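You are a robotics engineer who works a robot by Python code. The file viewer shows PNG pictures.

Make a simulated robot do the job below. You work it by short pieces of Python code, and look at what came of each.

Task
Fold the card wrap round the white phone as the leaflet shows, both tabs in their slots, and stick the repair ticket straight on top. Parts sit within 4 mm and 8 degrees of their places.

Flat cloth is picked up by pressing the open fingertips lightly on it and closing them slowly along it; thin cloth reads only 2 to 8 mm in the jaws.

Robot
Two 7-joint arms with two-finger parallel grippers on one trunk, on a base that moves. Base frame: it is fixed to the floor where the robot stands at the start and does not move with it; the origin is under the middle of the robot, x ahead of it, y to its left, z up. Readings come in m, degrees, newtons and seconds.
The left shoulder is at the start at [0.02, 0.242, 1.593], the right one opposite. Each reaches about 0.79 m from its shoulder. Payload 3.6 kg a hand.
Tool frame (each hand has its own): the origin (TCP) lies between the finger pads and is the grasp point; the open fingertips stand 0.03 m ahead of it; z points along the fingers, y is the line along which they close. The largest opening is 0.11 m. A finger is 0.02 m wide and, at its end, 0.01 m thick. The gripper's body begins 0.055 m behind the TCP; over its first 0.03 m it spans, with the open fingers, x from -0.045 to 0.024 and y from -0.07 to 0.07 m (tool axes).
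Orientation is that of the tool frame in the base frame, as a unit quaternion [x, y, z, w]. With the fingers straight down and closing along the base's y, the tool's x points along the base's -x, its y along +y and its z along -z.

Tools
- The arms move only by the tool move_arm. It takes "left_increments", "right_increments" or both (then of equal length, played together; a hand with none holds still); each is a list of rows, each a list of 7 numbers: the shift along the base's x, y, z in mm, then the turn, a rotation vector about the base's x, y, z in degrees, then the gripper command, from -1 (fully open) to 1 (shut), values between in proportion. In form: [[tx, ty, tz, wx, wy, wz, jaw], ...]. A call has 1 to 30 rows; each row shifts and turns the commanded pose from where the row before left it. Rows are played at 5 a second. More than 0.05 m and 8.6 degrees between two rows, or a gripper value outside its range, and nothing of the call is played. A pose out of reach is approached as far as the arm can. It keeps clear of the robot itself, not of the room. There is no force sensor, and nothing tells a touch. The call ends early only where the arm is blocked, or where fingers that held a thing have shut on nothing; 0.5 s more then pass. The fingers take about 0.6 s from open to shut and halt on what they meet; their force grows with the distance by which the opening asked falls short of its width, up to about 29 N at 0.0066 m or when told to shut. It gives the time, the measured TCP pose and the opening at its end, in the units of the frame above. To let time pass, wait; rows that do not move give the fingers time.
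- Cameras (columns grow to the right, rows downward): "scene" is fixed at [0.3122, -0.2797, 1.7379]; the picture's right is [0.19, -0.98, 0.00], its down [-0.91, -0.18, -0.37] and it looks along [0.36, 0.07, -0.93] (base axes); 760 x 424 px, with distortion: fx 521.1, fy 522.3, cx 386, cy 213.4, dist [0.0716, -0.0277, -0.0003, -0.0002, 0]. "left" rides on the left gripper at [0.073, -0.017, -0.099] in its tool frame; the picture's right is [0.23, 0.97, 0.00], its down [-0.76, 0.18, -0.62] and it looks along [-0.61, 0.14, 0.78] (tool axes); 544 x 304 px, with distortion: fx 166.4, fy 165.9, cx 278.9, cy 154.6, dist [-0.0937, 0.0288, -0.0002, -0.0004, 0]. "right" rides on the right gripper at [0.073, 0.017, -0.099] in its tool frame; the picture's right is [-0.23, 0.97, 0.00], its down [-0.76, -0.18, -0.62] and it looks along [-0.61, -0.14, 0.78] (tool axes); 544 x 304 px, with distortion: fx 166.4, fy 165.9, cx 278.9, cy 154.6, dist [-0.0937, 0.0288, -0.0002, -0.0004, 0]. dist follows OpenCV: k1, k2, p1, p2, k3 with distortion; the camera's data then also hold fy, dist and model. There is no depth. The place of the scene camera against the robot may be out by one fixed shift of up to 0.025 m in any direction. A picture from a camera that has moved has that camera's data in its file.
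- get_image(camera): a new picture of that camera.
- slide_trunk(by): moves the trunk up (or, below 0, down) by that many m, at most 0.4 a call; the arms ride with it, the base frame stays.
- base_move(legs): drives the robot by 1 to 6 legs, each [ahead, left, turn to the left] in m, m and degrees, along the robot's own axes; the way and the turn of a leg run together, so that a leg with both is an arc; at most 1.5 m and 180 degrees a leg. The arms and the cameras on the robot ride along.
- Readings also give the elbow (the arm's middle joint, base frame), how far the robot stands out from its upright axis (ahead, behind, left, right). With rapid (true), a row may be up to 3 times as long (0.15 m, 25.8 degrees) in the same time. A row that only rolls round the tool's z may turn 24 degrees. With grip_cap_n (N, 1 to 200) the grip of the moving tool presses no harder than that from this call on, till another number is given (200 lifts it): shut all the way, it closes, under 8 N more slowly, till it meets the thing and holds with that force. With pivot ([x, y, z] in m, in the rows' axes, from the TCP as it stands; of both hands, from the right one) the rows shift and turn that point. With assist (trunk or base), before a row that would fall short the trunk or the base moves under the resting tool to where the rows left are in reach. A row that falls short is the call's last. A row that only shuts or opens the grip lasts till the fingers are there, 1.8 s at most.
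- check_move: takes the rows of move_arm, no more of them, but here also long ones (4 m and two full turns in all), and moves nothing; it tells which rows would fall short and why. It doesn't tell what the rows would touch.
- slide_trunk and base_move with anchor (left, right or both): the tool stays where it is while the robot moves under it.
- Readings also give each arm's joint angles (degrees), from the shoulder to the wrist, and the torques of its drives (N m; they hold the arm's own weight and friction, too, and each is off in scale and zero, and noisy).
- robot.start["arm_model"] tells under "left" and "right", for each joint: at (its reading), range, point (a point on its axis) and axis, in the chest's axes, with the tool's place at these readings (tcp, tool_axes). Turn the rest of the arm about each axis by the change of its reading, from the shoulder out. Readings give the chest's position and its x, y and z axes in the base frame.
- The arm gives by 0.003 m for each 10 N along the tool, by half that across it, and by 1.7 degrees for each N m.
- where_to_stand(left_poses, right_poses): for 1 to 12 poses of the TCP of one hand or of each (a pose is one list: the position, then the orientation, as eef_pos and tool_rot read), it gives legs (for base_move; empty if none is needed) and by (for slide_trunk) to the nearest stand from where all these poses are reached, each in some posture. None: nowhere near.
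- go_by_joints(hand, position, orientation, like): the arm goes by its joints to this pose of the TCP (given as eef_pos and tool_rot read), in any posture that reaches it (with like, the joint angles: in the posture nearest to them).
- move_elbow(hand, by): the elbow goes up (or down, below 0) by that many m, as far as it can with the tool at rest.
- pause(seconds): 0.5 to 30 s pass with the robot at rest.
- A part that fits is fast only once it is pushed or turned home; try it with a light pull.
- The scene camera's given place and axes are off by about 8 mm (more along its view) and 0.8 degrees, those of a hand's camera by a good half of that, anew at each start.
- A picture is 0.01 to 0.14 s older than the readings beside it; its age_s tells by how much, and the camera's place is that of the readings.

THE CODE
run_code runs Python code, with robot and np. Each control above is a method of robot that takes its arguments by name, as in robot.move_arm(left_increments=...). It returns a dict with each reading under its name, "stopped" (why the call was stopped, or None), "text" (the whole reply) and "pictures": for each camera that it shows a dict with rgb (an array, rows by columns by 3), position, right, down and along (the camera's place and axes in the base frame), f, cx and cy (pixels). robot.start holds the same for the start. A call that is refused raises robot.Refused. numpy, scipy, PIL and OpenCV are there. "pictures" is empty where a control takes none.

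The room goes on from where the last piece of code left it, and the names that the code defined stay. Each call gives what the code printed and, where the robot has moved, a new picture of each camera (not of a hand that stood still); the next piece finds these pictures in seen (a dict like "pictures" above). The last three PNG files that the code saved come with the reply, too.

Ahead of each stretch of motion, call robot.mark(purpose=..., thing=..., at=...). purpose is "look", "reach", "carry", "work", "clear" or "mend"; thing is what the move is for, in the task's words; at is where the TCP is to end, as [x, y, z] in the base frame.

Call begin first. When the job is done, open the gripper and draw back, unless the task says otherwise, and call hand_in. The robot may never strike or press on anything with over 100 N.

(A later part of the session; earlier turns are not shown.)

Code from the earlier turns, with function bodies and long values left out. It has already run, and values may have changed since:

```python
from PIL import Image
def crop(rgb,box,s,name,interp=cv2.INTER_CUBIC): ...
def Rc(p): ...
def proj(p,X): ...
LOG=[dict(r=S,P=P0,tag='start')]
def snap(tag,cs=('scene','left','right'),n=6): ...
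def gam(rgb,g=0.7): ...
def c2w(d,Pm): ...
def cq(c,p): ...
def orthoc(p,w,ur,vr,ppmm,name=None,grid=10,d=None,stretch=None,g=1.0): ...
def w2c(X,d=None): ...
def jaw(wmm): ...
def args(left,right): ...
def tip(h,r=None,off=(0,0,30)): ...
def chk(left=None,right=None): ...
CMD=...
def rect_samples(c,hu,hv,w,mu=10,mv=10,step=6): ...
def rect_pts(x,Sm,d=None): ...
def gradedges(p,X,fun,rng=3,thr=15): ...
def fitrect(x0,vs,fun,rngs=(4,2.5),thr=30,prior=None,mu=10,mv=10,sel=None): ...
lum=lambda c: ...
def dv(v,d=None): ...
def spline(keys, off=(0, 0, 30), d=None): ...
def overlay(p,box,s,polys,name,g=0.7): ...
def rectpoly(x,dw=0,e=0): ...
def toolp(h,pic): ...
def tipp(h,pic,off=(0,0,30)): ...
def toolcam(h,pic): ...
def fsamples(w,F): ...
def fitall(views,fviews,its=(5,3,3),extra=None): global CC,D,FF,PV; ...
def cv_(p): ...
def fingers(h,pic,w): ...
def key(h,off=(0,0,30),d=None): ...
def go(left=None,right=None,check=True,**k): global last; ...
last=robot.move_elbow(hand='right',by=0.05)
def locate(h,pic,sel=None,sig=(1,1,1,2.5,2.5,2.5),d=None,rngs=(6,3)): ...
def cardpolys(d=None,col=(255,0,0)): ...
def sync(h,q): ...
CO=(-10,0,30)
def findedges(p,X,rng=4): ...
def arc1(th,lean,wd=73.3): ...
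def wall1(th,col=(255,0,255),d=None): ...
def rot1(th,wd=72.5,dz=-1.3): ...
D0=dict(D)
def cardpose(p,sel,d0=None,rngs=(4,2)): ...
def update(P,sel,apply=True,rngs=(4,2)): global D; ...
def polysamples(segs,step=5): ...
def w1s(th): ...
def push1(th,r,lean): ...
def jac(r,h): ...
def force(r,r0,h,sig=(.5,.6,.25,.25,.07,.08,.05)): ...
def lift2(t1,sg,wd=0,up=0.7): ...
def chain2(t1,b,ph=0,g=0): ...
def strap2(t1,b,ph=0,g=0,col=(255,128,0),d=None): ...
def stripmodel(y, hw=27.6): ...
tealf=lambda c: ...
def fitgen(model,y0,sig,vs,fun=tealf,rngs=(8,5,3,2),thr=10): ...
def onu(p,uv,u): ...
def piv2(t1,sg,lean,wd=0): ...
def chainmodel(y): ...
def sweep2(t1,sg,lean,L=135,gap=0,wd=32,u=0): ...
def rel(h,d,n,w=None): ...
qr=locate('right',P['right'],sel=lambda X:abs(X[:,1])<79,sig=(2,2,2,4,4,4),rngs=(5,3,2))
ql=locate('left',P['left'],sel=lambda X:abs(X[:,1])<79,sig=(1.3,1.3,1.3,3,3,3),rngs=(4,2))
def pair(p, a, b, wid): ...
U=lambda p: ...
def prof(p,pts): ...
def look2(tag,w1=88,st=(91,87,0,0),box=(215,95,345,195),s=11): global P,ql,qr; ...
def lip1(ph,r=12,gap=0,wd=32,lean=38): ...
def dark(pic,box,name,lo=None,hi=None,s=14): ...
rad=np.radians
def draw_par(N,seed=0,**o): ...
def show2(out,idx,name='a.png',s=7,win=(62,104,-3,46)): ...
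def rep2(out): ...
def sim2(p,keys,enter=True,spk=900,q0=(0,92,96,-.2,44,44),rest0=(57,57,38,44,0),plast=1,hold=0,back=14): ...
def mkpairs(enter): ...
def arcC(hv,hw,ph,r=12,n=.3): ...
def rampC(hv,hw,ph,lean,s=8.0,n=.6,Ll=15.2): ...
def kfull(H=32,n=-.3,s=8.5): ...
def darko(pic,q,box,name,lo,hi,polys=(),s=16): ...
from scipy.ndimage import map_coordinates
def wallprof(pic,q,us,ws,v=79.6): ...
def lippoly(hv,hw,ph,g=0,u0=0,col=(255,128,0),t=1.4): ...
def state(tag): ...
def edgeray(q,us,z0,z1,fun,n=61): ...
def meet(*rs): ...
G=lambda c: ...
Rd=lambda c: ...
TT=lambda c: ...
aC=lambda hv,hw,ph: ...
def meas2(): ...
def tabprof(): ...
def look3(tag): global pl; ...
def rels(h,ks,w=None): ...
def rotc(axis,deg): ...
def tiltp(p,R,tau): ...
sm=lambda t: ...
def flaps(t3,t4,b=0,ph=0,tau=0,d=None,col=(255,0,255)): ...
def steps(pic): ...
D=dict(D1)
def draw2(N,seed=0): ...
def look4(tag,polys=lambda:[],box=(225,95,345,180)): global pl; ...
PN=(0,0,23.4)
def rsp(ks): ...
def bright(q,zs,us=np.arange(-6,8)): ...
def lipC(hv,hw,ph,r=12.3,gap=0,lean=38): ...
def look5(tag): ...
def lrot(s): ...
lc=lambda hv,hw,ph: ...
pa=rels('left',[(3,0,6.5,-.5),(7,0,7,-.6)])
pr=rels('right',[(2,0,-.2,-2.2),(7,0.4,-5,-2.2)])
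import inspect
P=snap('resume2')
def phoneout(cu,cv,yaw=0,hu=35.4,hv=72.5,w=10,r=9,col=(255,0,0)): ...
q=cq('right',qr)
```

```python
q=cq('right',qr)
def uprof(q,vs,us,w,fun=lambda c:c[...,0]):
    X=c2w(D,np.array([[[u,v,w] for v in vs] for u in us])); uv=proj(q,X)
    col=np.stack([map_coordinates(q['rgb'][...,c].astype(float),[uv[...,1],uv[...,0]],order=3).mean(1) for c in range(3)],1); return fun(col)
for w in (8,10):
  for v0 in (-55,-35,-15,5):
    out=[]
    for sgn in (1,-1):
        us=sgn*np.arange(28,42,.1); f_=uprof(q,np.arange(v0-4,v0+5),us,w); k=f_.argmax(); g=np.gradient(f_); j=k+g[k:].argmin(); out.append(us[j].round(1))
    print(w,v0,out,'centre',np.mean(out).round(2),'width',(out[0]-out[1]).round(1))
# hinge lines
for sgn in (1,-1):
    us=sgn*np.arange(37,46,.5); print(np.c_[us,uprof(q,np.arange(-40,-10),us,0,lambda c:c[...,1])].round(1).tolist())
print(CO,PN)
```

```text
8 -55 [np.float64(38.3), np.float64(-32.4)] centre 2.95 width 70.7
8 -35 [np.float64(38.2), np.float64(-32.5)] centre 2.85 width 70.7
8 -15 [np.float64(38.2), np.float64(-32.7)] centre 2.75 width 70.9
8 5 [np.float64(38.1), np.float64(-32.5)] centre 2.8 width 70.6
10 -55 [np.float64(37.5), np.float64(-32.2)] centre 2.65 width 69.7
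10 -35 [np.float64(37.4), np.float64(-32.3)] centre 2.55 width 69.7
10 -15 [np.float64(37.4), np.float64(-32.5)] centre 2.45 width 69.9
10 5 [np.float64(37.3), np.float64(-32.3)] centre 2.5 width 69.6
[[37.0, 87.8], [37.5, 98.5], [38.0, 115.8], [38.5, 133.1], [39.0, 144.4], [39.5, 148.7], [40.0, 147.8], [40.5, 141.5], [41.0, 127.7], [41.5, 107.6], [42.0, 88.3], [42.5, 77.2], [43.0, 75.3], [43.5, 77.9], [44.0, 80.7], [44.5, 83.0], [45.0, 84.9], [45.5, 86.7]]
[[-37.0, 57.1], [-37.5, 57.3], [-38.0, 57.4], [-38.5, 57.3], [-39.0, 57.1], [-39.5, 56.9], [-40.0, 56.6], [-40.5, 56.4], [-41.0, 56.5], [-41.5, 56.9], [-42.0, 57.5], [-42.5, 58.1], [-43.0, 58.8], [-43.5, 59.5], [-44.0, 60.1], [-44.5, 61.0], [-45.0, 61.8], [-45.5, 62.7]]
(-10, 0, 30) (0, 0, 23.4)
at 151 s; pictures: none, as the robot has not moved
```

```python
for v0 in (-55,-35,-15,5):
    out=[]
    for sgn in (1,-1):
        us=sgn*np.arange(22,34,.1); f_=uprof(q,np.arange(v0-4,v0+5),us,28); k=f_.argmax(); g=np.gradient(f_); j=g[:k].argmax(); out.append(us[j].round(1))
    print('strap',v0,out,'centre',np.mean(out).round(2),'width',(out[0]-out[1]).round(1))
print('cam',w2c(q['position']).round(1))
# wall 3 edge & slot, lid edge
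for us in (np.arange(-76,-63,.1),np.arange(-60,-53,.1),np.arange(-53,-46,.1)):
    f_=uprof(q,np.arange(-18,18),us,0); print(us[abs(np.gradient(f_)).argmax()].round(1))
for l in LOG:
    if l['tag'] in('phone down','w1 touch','s2 48','s2 94','s2 behind','strap pinched','tab1 free'): print(l['tag'],list(l['P'].keys()),w2c(l['P']['right']['position']).round(0) if 'right' in l['P'] else '')
overlay(q,(30,0,400,200),4,cardpolys(),'a.png',.8)
```

```text
strap -55 [np.float64(27.4), np.float64(-27.8)] centre -0.2 width 55.2
strap -35 [np.float64(27.3), np.float64(-27.8)] centre -0.25 width 55.1
strap -15 [np.float64(27.3), np.float64(-27.8)] centre -0.25 width 55.1
strap 5 [np.float64(27.5), np.float64(-28.9)] centre -0.7 width 56.4
cam [-14.9 -59.7 139.5]
-69.4
-54.9
-49.7
phone down ['scene', 'left', 'right'] [-19. -46. 130.]
w1 touch ['scene', 'left', 'right'] [-19. -46. 130.]
s2 48 ['scene', 'left', 'right'] [-20. -93. 243.]
s2 94 ['scene', 'left', 'right'] [-20. -47. 276.]
s2 behind ['scene', 'left', 'right'] [ -21. -312.   88.]
strap pinched ['scene', 'left', 'right'] [-19. -25. 152.]
tab1 free ['scene', 'left', 'right'] [-19. -40. 153.]
at 151 s; pictures: a.png
```

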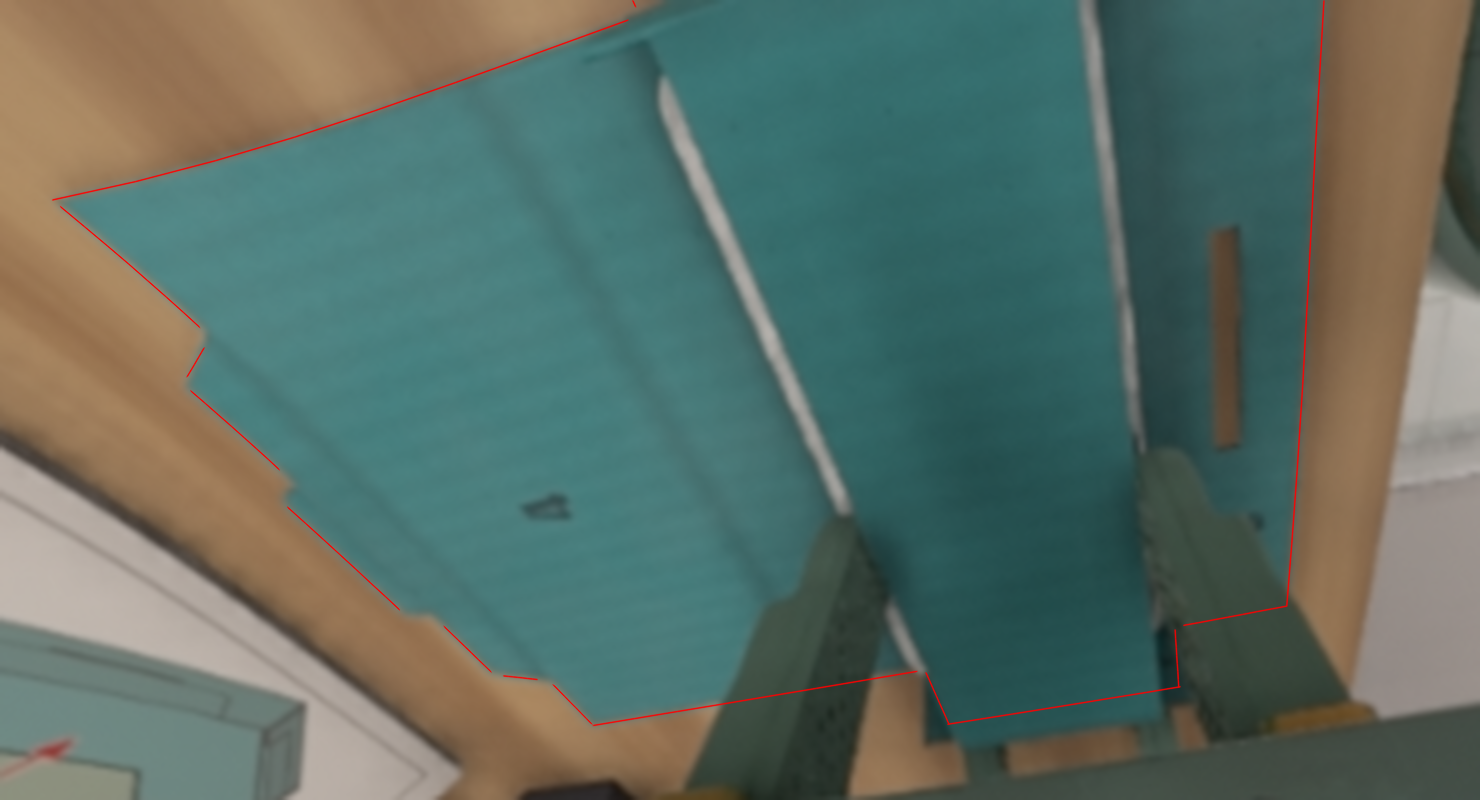

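```python
LC=(10,0,30)
k=key('left',LC); print(np.round(k,1), tipp('left',ql,LC).round(1))
pl_=spline([k,(3,0.8,k[2]+0.5,7,90,38,0,104),(4,0.8,k[2]-2,8,90,38,0,104),(8,0.8,72.5,5,90,38,0,104),(11,0.8,71,-1.5,90,38,0,104)],LC)
pr_=rsp([(4,3.2,7.6,0)])
robot.mark(purpose='mend',thing='card wrap: hold it down to square the strap',at=[float(x) for x in pl_[-1][0]])
Lfree=last
go(pl_,pr_)
look5('hold1'); print('LC',tipp('left',ql,LC).round(1),force(last,Lfree,'left'))
```

```text
[  0.   -0.1 104.9   3.7  89.9  38.    0.   40. ] [ -1.  104.    2.7]
t 153.4 []
  left tip [-0.3 64.8  6.8] err [-1.1  1.7  2.1] [-0.1  0.1  0.1] w 0.1042 
     q [20.1, 27.6, -45.1, 85.5, 86.1, -70.4, -46.1] tau [9.09, 2.36, 3.52, 4.14, 0.0, 0.4, -0.03]
  right tip [-1.9 18.7 23.2] err [-1.3  2.1  4.7] [ 0.1  0.2 -0.1] w 0.0548 
     q [22.8, -7.7, -42.8, 76.4, 152.7, 114.5, 96.1] tau [9.58, -6.42, 0.56, 4.8, 0.02, 0.32, -0.09]
F [ 2.2 -2.  -5.2] [-1.1  0.4 -2.5]
card: n 62 res 0.04 moved [  0.7 -24.2   0. ] yaw -0.17
right n 70 e [ 0.2 -0.8  1.1  1.9 -5.3 -1.4] rms 0.42 tip [-0.1 18.3 21.1]
  read [ 0.9 17.7 22.2]
left n 58 e [ 0.4 -0.2  0.9 -0.2  0.3 -1.7] rms 0.34 tip [ 1.2 63.9  6.3]
  C [ 1.3 56.  12.4] read [ 0.8 56.8 13. ]
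 pinch [-0.1 17.9 27.7] cmd [ 0.6 16.6 25.1] Ccmd [ 1.7 55.8 10.8]
 wall top [83.4 24.7]
hinge outer [85.4 26.6] wall top [83.4 24.7]
LC [ 1.2 71.8  0.1] (array([ 2. , -1.5, -4.6]), array([0.5, 0.7, 0.8]))
at 153 s; pictures: scene, left, a.png
```

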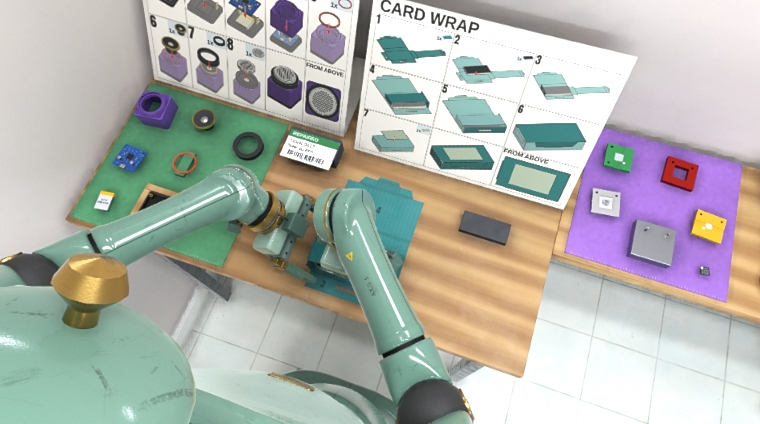

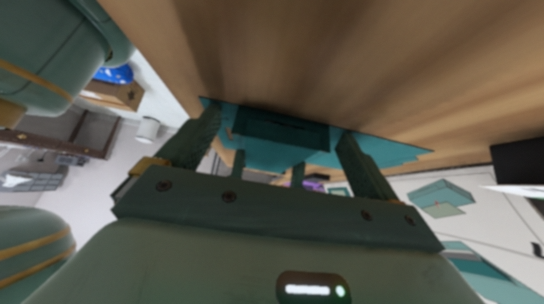

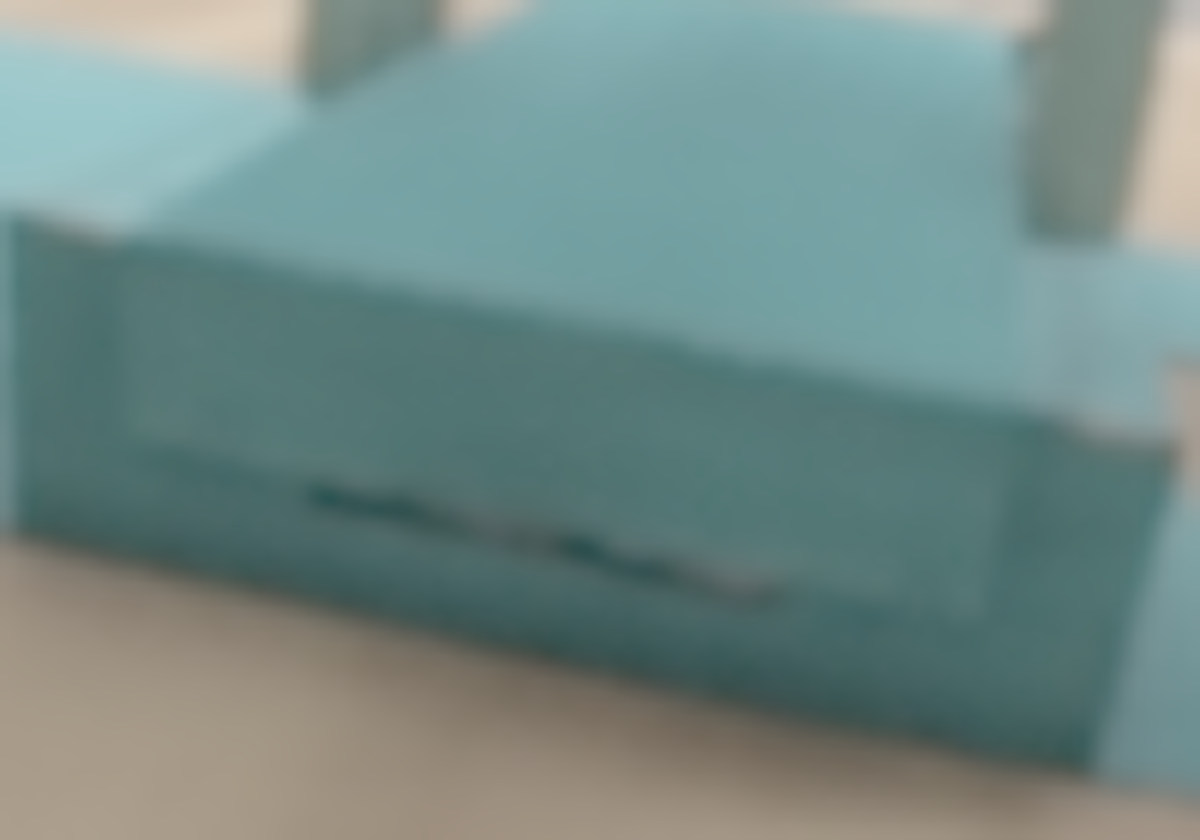

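```python
pl_=rels('left',[(2,0,0.5,-2.2),(7,0,2.5,-2.6)])
pr_=rsp([(1,-0.5,0,0),(7,-9.0,0.3,0)])
robot.mark(purpose='mend',thing='card wrap: square the strap and its walls',at=[float(x) for x in pr_[-1][0]])
try: go(pl_,pr_)
except RuntimeError as e: print(e)
look5('square2'); print('LC',tipp('left',ql,LC).round(1),force(last,Lfree,'left'))
```

```text
t 155.1 []
  left tip [ 0.8 64.8  6.7] err [-0.9 -1.1  4.4] [-0.7  0.1  0. ] w 0.1042 
     q [20.0, 27.4, -44.9, 84.9, 86.8, -70.0, -47.1] tau [6.39, 5.54, 2.47, 1.73, -1.09, -0.67, 0.0]
  right tip [-1.3 11.8 23.6] err [-1.8  3.7  4.8] [0.2 0.1 0.1] w 0.0548 
     q [21.4, -8.1, -40.4, 77.4, 150.6, 115.3, 93.4] tau [8.97, -1.19, 1.72, 4.12, -1.2, 0.28, -0.15]
F [  0.7   2.2 -10.5] [-0.6 -6.7 -2.4]
card: n 62 res 0.05 moved [  0.9 -24.8   0. ] yaw -0.13
right n 68 e [-1.1 -2.   1.   0.2 -4.6  0.2] rms 0.44 tip [-0.1 13.4 21.9]
  read [-0.3 14.3 23.9]
left n 57 e [ 1.   1.1  0.3  0.1 -0.8 -2.6] rms 0.39 tip [ 1.2 63.8  6. ]
  C [ 1.2 56.  12.3] read [-0.2 56.3 11.4]
 pinch [-0.1 13.  28.4] cmd [ 0.4  8.2 25.4] Ccmd [ 1.6 58.9  8.2]
 wall top [78.5 25.3]
hinge outer [80.7 27.4] wall top [78.3 25.4]
LC [ 1.2 71.6 -0.2] (array([ 0.5,  2.7, -9.9]), array([0.5, 0.7, 0.8]))
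at 155 s; pictures: scene, right, a.png
```

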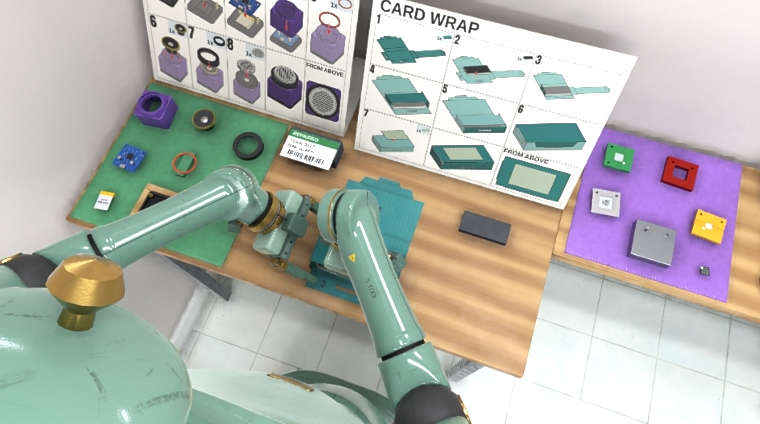

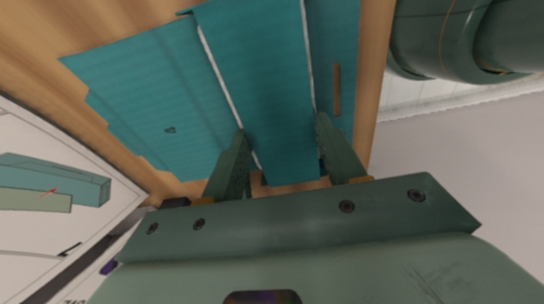

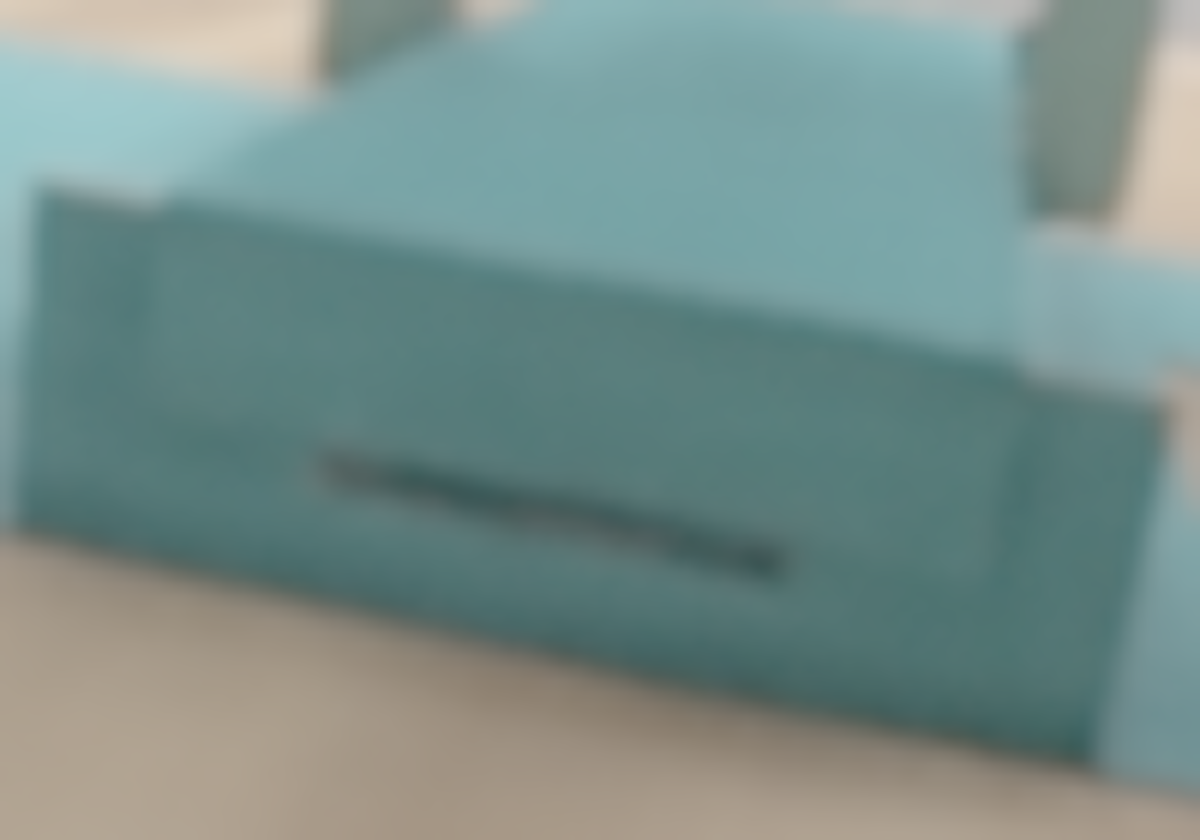

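```python
pr_=rsp([(1,-0.9,0,0),(4,3.1,0.6,0)])
go(None,pr_)
look5('square3'); print('LC',tipp('left',ql,LC).round(1),force(last,Lfree,'left'))
```

```text
t 156.2 []
  right tip [ 0.1 12.5 23.2] err [-0.3  0.7  3.8] [ 0.1 -0.1 -0.2] w 0.0548 
     q [21.9, -7.3, -41.7, 77.6, 151.9, 115.1, 94.8] tau [9.07, -4.76, 0.44, 5.09, -0.12, 0.6, -0.14]
F [  2.2   0.5 -11.7] [-2.5 -1.9 -0.6]
card: n 63 res 0.05 moved [  0.6 -25.    0. ] yaw -0.25
right n 68 e [-0.7 -0.5  0.9 -0.3 -4.6  0.5] rms 0.45 tip [-0.1 12.6 21.9]
  read [-0.2 12.4 22.9]
left n 58 e [ 0.7 -0.2  0.8 -0.9 -0.5 -2.3] rms 0.36 tip [ 1.2 63.7  6. ]
  C [ 1.3 55.9 12.2] read [ 0.4 56.5 12.9]
 pinch [-0.1 12.2 28.5] cmd [ 0.6 11.6 26. ] Ccmd [ 1.7 59.1  8.2]
 wall top [78.2 24.4]
hinge outer [79.8 27.5] wall top [76.9 25.6]
LC [ 1.2 71.5 -0.3] (array([  2.1,   1. , -11.1]), array([0.5, 0.7, 0.8]))
at 156 s; pictures: scene, a.png
```

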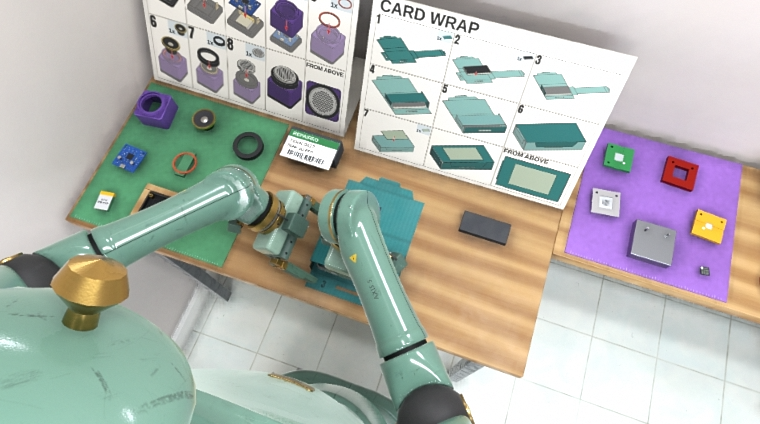

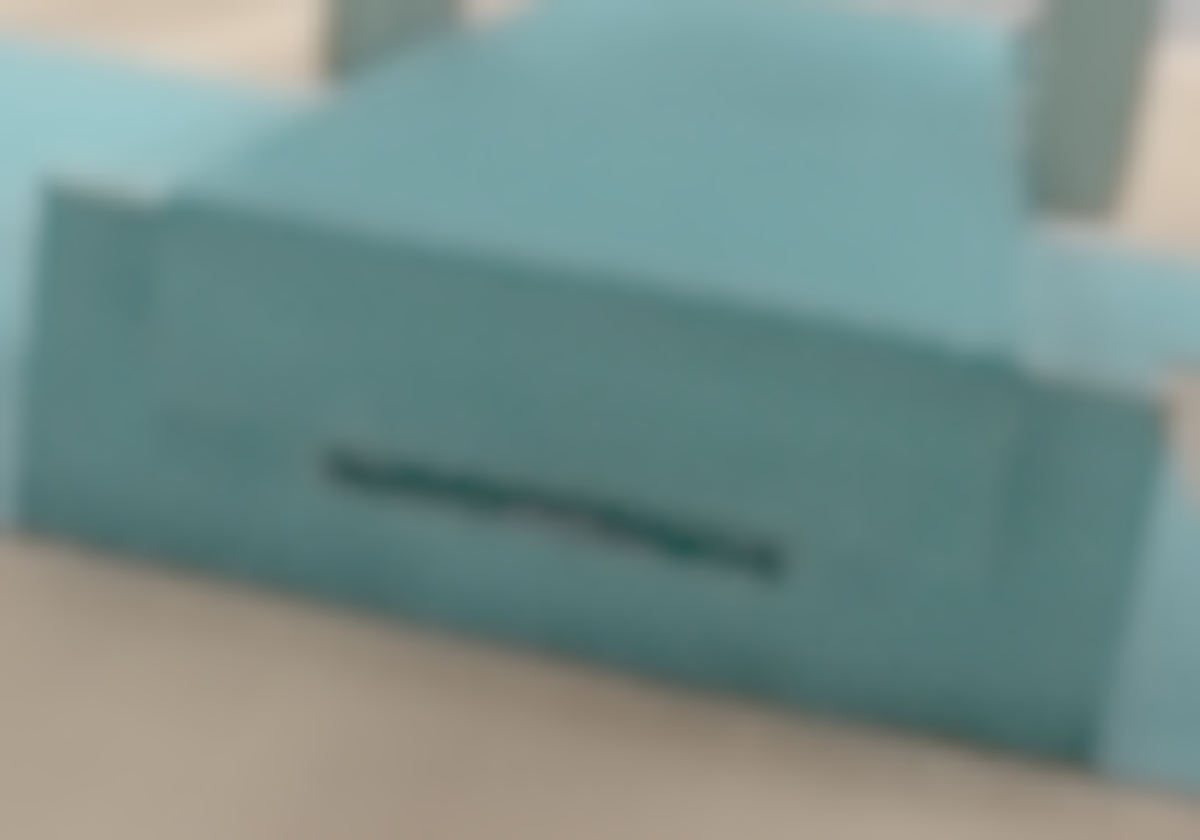

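```python
sync('right',qr); k=key('right'); print(np.round(k,1))
pr_=spline([k,(2,k[1],k[2],k[3],-90,k[5]-0.5,0,86),(3,0,k[2]-1,k[3]-2,-90,k[5]-1.2,0,86),(8,0.3,7,3.8,-90,-2,0,86)])
robot.mark(purpose='mend',thing='white phone: centre it on the wrap',at=[float(x) for x in pr_[-1][0]])
go(None,pr_); Rfree=last
look2('phone beside'); q=cq('right',qr)
def phoneu(q,vs=(-55,-35,-15)):
    for v0 in vs:
        out=[]
        for sgn in (1,-1):
            us=sgn*np.arange(28,42,.1); f_=uprof(q,np.arange(v0-4,v0+5),us,8.5); k=f_.argmax(); g=np.gradient(f_); j=k+g[k:].argmin(); out.append(float(us[j].round(1)))
        print('phone',v0,out,'centre',np.mean(out).round(2))
phoneu(q)
def hinge():
    l_,r_,s_=cq('left',ql),cq('right',qr),cq('scene',P['scene'])
    print('hinge outer',meet(edgeray(l_,np.arange(0,8),81+22j,81+33j,G),edgeray(r_,np.arange(-15,15),75+24j,87+32j,TT))[0],'wall top',meet(edgeray(r_,np.arange(32,36),72+20j,86+30j,TT),edgeray(s_,np.arange(-35,-30),70+25j,90+25j,TT))[0])
hinge()
crop(gam(P['left']['rgb'][::-1,::-1],.35),(544-340,304-175,544-215,304-95),10,'a.png')
```

```text
[  0.   -0.1  12.6  21.9 -89.9   3.6   0.    0. ]
t 159.0 []
  right tip [1.2 8.  3.2] err [ 0.8  0.9 -0.5] [ 0.1 -0.1 -0.2] w 0.0857 
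     q [24.3, -8.5, -45.1, 70.6, 150.5, 113.5, 98.0] tau [10.74, -6.86, 1.04, 5.38, -0.11, 0.08, -0.08]
card: n 62 res 0.05 moved [  0.7 -25.    0. ] yaw -0.24
right n 62 e [-1.9 -0.5  1.2  0.2 -6.6 -2.6] rms 0.45 tip [1.4 7.4 2.7]
  read [0.4 7.3 4. ]
left n 53 e [ 0.5 -0.2  0.9 -1.  -1.3 -2.1] rms 0.51 tip [ 1.2 63.7  5.9]
  C [ 1.2 55.8 12.2] read [ 0.4 56.5 12.9]
phone -55 [38.3, -32.4] centre 2.95
phone -35 [38.3, -32.4] centre 2.95
phone -15 [38.4, -32.6] centre 2.9
hinge outer [87.4 29.8] wall top [74.8 33.7]
at 159 s; pictures: scene, right, a.png
```

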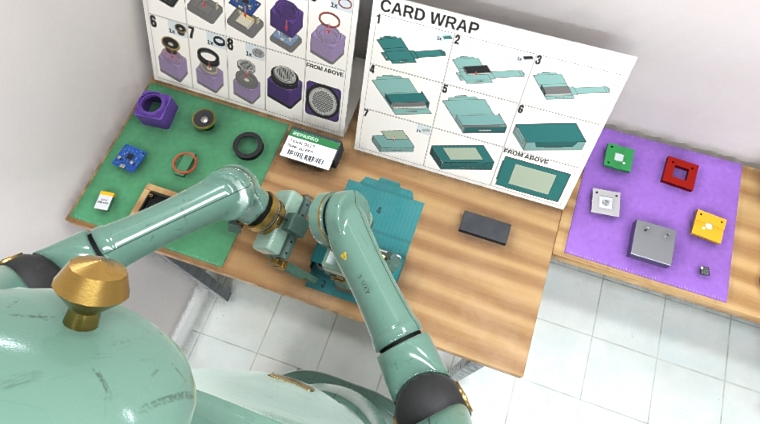

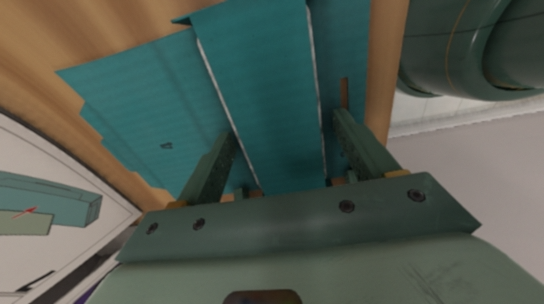

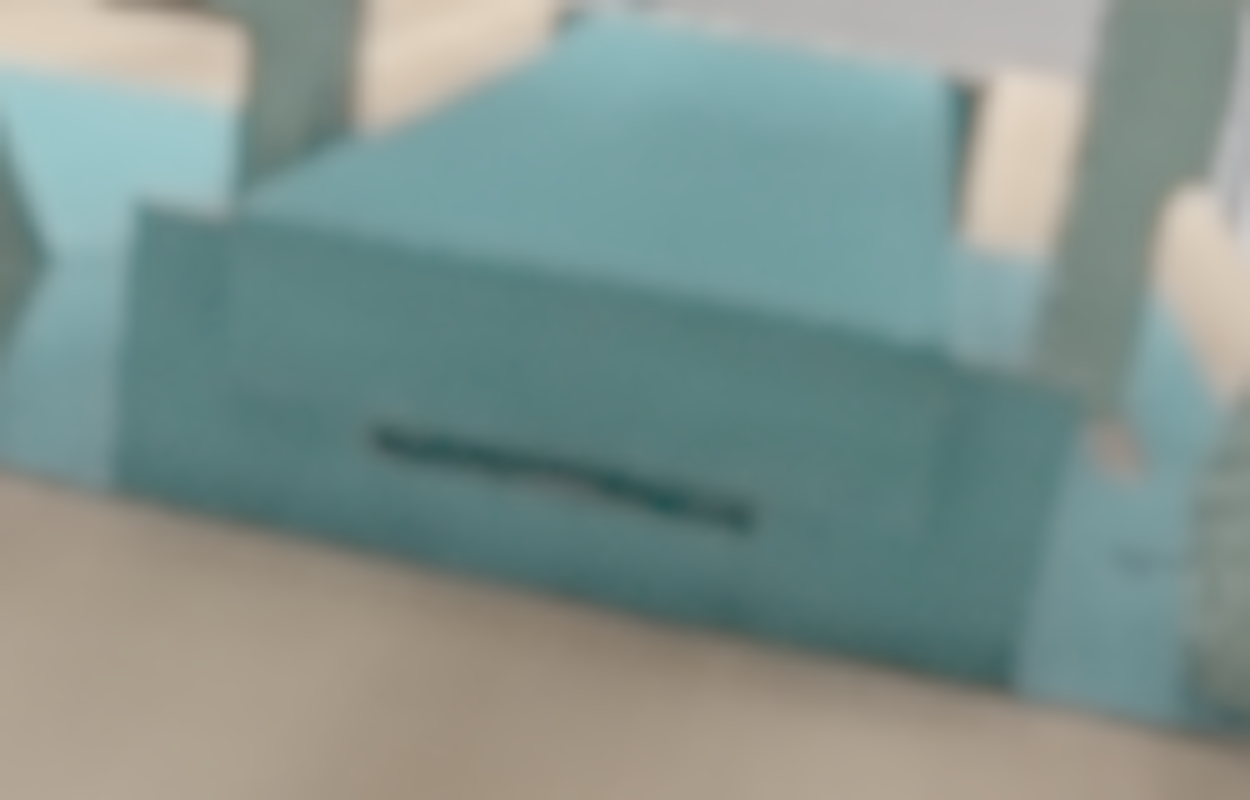

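```python
A=[l for l in LOG if l['tag']=='square3'][-1]['P']['left']; 
for pic in (A,P['left']):
    q_=dict(cq('left',ql)); q_['rgb']=pic['rgb']; print(np.round(edgeray(q_,np.arange(0,12),80+22j,80+33j,G)[1],2), np.round(edgeray(q_,np.arange(30,36),78+21j,78+29j,G)[1],2))
pr_=rel('right',[-1.9,0,0.3],1,78)
pr_+=[(pr_[-1][0],pr_[-1][1],w) for w in (73,68,68)]
go(None,pr_)
look2('phone nudged'); q=cq('right',qr); phoneu(q)
overlay(q,(170,0,350,200),5,phoneout(0,0,w=8.5),'a.png',.8)
```

```text
(80+27.55j) (78+26.17j)
(80+27.6j) (78+26.18j)
t 160.2 []
  right tip [-0.9  8.4  4.7] err [0.9 1.4 0.6] [ 0.1  0.2 -0.2] w 0.0706 
     q [24.3, -8.4, -45.2, 70.8, 150.3, 114.2, 97.9] tau [9.92, -6.19, 1.1, 5.41, -0.03, 0.17, -0.08]
card: n 62 res 0.05 moved [  0.7 -25.    0. ] yaw -0.25
right n 63 e [-2.2 -0.3  0.   0.2 -6.2 -1.3] rms 0.43 tip [-0.7  7.7  3.5]
  read [-1.9  8.2  3.7]
left n 54 e [ 0.7 -0.2  0.9 -0.8 -0.5 -2.2] rms 0.33 tip [ 1.2 63.6  6. ]
  C [ 1.2 55.8 12.2] read [ 0.4 56.5 12.9]
phone -55 [41.9, -36.1] centre 2.9
phone -35 [41.9, -36.2] centre 2.85
phone -15 [41.9, -36.3] centre 2.8
at 160 s; pictures: scene, right, a.png
```

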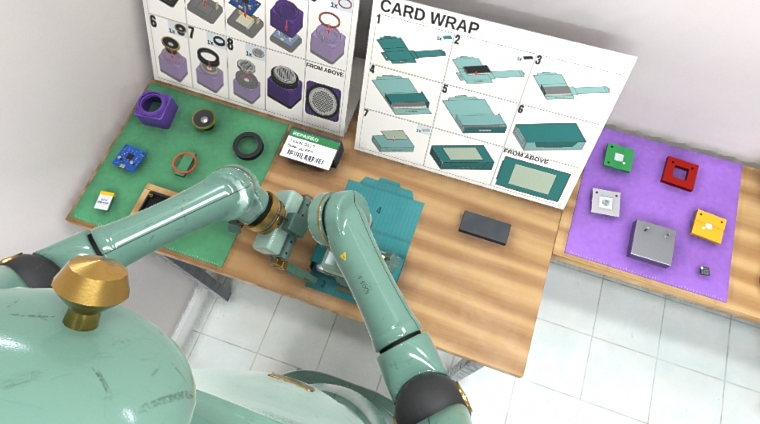

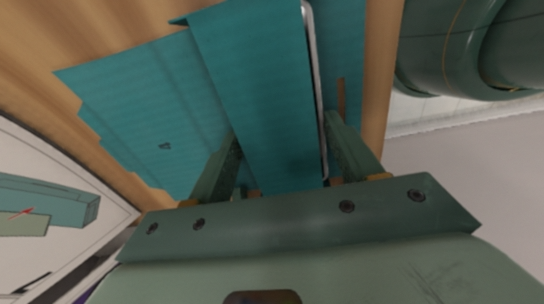

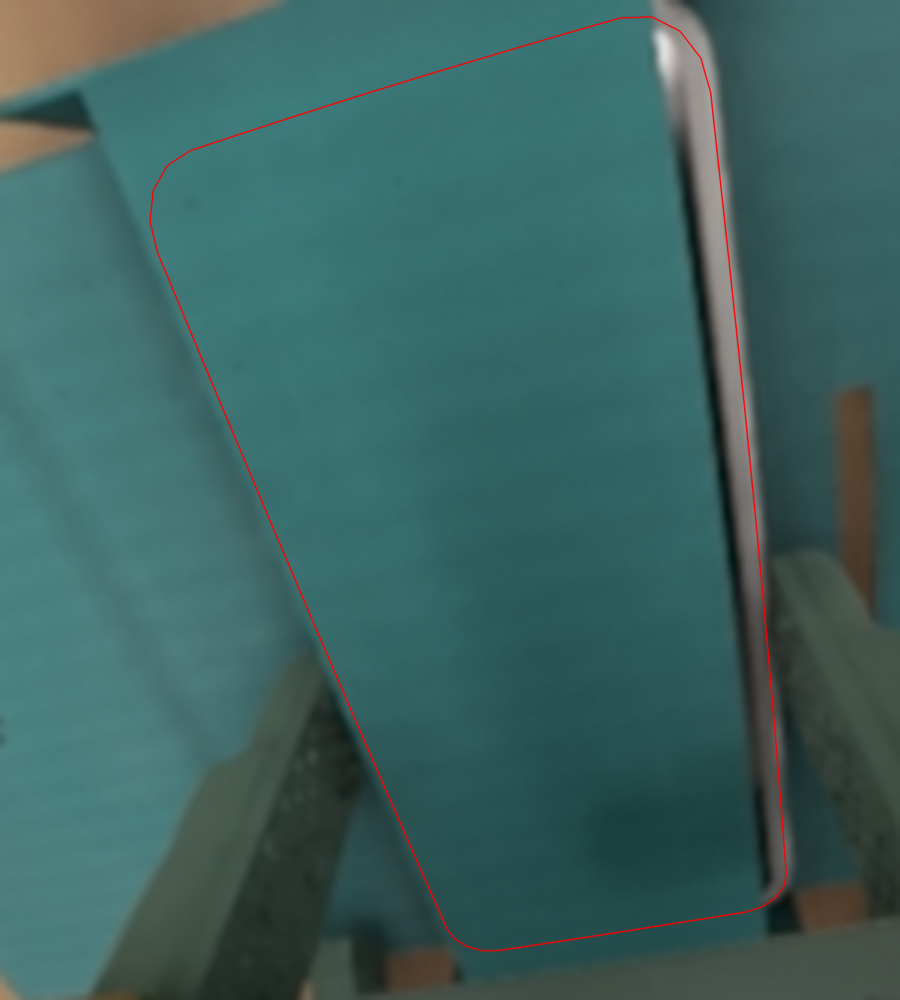

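```python
l0=[l for l in LOG if l['tag']=='phone down'][-1]
q0=cq('right',locate('right',l0['P']['right'],d=D0))
ims=[]
for qq,dd in((q0,D0),(q,D)):
    ims.append(np.hstack([orthoc(qq,8.5,(-44,-20),(50,82),16,grid=5,d=dd,g=.7)[0],orthoc(qq,8.5,(-44,-20),(-82,-50),16,grid=5,d=dd,g=.7)[0]]))
Image.fromarray(np.vstack(ims)).save('a.png')
```

```text
right n 70 e [-2.4 -1.6  0.1  0.8 -4.9 -2.1] rms 0.92 tip [ 0.4 26.3  0.2]
at 160 s; pictures: a.png
```

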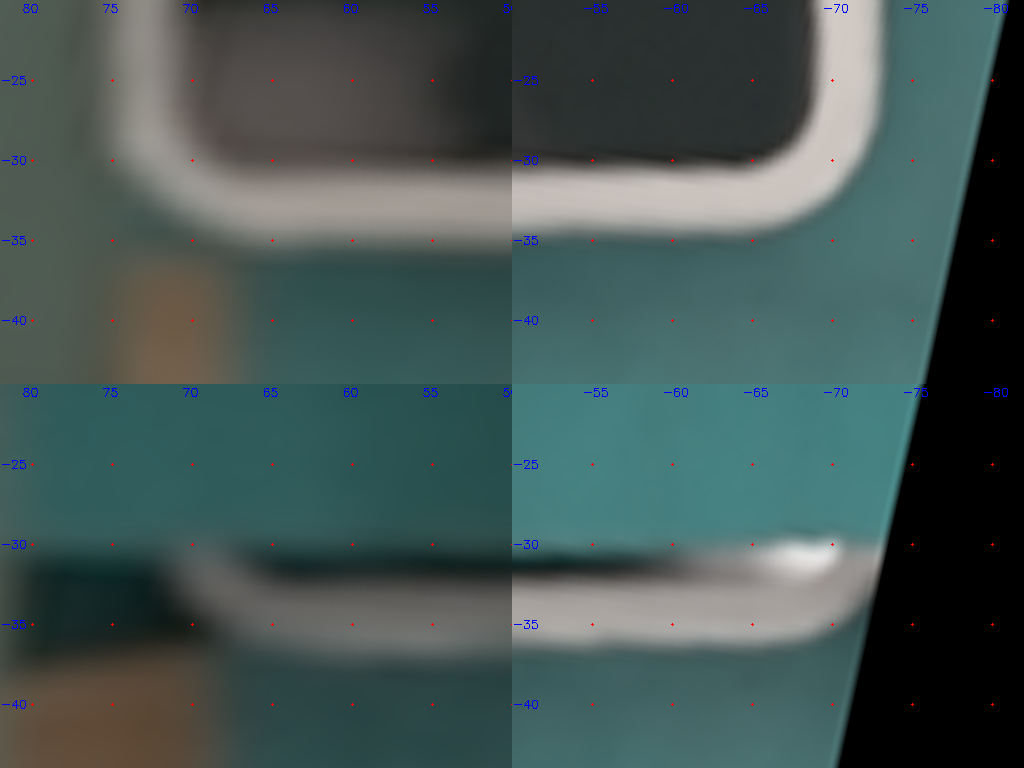

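```python
k=key('right'); print(np.round(k,1))
pr_=spline([k,(2,k[1]+0.6,k[2]+1.7,k[3],-90,-2,0,68),(3,k[1]+0.6,k[2]+1.7,k[3],-90,-2,0,68),(4,k[1]+0.6,k[2]+1.7,k[3],-90,-2,0,80),(5,k[1]+0.6,k[2]+1.7,k[3]+1,-90,-2,0,80),(9,-0.6,11.5,22.0,-90,-2.5,0,80),(10,-0.6,11.5,22.0,-90,-2.5,0,60),(11,-0.6,11.5,22.0,-90,-2.5,0,0)])
robot.mark(purpose='mend',thing='white phone: centre it on the wrap',at=[float(x) for x in pr_[3][0]])
go(None,pr_[:4])
k=key('left',CO); print(np.round(k,1))
pl_=spline([k,(2,1.7,58.5,16,90,38,0,104),(3,1,62,18,90,38.5,0,108),(7,-4,86,16,90,43,0,110)],CO)
robot.mark(purpose='reach',thing='card wrap: strap (right hand), edge of flaps 3 and 4 (left hand)',at=[float(x) for x in pr_[-1][0]])
go(pl_,pr_[4:]); Lfree=last
look5('repinch'); q=cq('right',qr); phoneu(q)
Image.fromarray(np.hstack([orthoc(q,8.5,(-44,-20),(50,82),16,grid=5,g=.7)[0],orthoc(q,8.5,(-44,-20),(-82,-50),16,grid=5,g=.7)[0]])).save('b.png')
```

```text
[  0.   -1.6   6.9   4.1 -90.   -2.    0.   68. ]
t 161.3 []
  right tip [-0.9 11.   4.2] err [0.2 2.3 0.1] [ 0.1  0.2 -0.2] w 0.0799 
     q [24.4, -8.8, -45.1, 70.3, 150.2, 114.0, 97.9] tau [10.38, -5.92, 1.06, 5.73, -0.13, 0.06, -0.05]
[  0.    1.6  59.1   8.2  90.3  38.    0.  104. ]
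t 163.3 []
  left tip [-4.8 92.5  9.5] err [-1.1 -0.7  0.3] [-0.1 -0.2  0.5] w 0.1084 
     q [17.2, 31.3, -41.5, 85.1, 94.8, -68.8, -55.5] tau [9.4, 2.99, 3.53, 5.47, 0.42, 0.39, 0.06]
  right tip [ 0.2 14.6 22.7] err [0.8 3.  0.7] [ 0.1 -0.1 -0.2] w 0.0547 
     q [25.5, -8.6, -46.6, 73.1, 148.6, 119.0, 96.9] tau [10.78, -6.61, 1.39, 5.56, -0.14, -0.12, -0.07]
F [ 0.2 -1.1 -1.2] [ 0.9  0.6 -0.5]
card: n 62 res 0.05 moved [  1.2 -24.4   0. ] yaw -0.24
right n 71 e [-1.9 -1.9  0.2 -0.5 -5.9 -0.6] rms 0.52 tip [ 0.1 12.7 21.4]
  read [-0.5 14.4 22.7]
left n 59 e [-0.2  1.4  0.8 -1.3 -1.2 -2.2] rms 0.62 tip [-5.2 90.4  9.3]
  C [-5.1 83.  16.1] read [-5.5 84.  15.1]
 pinch [ 0.2 13.  28. ] cmd [-1.2 11.3 28.6] Ccmd [-4.5 85.5 16. ]
 wall top [78.3 24.3]
hinge outer [80.4 27.2] wall top [77.2 25.1]
phone -55 [41.9, -36.1] centre 2.9
phone -35 [41.9, -36.1] centre 2.9
phone -15 [41.9, -36.1] centre 2.9
at 163 s; pictures: scene, right, left, a.png, b.png
```

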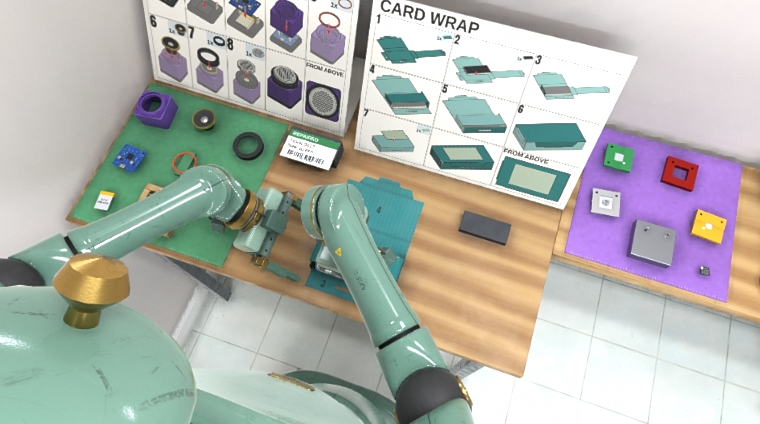

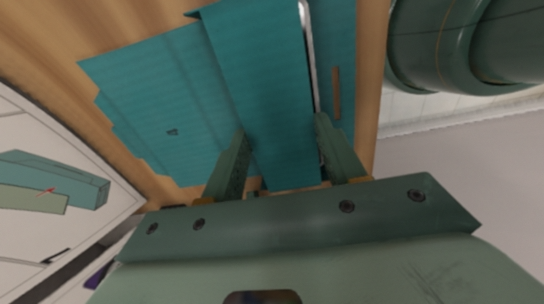

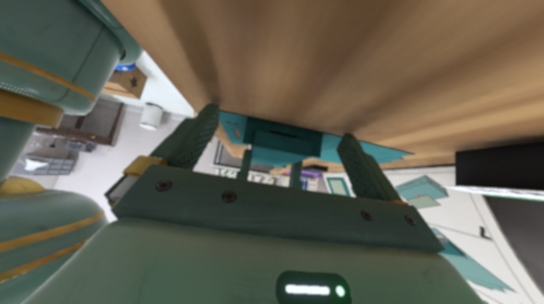

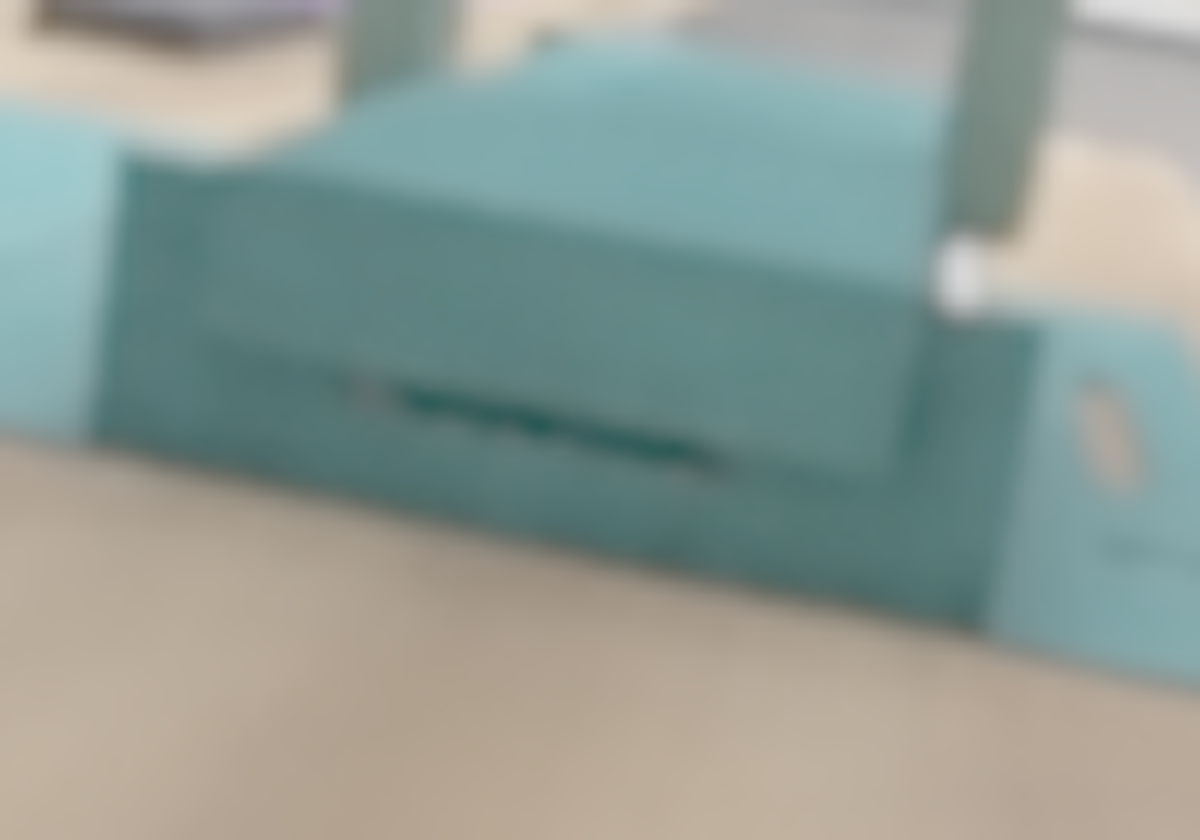

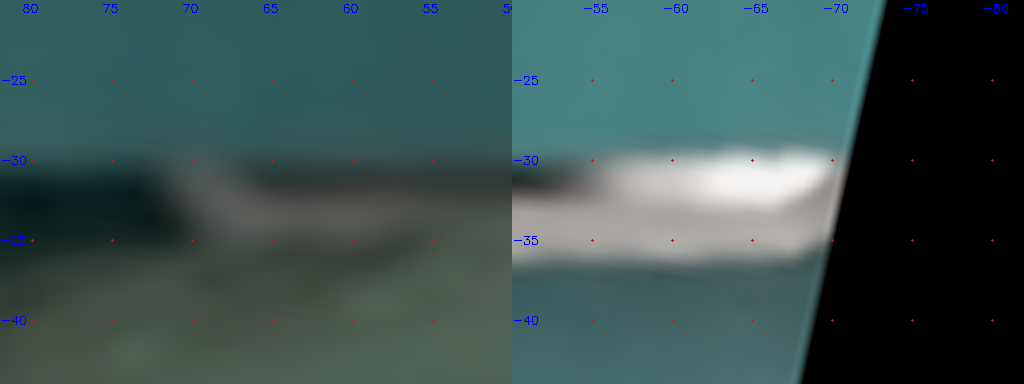

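```python
sync('right',qr); D1=dict(D); PIV=c2w(D,[0,-79,-1.4]); R0=CMD['right']; QR0=qr; Rfree=last
pr_=[tiltp(*R0,8.7*sm(i/6))+(0,) for i in range(1,7)]
k=key('left',CO)
pl_=spline([k,(6,-8.3,84.5,14.8,90,43,0,110)],CO)
robot.mark(purpose='work',thing='card wrap: tip its left end up to get under flaps 3 and 4',at=[float(x) for x in pr_[-1][0]])
go(pl_,pr_)
P=snap('tilted2'); print(force(last,Rfree,'right'))
def relo(h,q0,pic0,pic):
    # carry the correction found for an earlier picture over to a new one
    q=dict(pic); Rr=Rc(q0).T@Rc(pic0); q['position']=pic['position']+(q0['position']-pic0['position'])
    for k_ in('right','down','along'): q[k_]=Rr@pic[k_]
    return q
def flip(name): Image.fromarray(np.array(Image.open(name))[::-1,::-1]).save(name)
overlay(cq('left',P['left']),(190,85,420,190),6,flaps(0,0,tau=8.7)+fingers('left',P['left'],last['left_grip_width']*1000),'a.png',.45); flip('a.png')
overlay(cq('scene',P['scene']),(250,160,440,320),6,flaps(0,0,tau=8.7),'b.png',.7)
```

```text
t 165.5 []
  left tip [-9.4 93.2  9.1] err [-1.3  1.4  1.1] [-0.1 -0.2  0.4] w 0.1084 
     q [16.5, 31.6, -41.5, 85.6, 94.6, -68.5, -55.6] tau [8.93, 3.12, 3.65, 5.42, 0.49, 0.38, 0.02]
  right tip [-1.4  9.1 36.2] err [-1.5  0.9  1.2] [-0.   0.1  0.2] w 0.0547 
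     q [19.8, -7.3, -38.3, 82.2, 149.8, 118.0, 90.4] tau [10.06, -5.91, 0.83, 6.2, 0.05, 0.04, -0.07]
(array([-1. ,  0.1,  1.2]), array([0.4, 0.6, 0.9]))
at 166 s; pictures: scene, right, left, a.png, b.png
```

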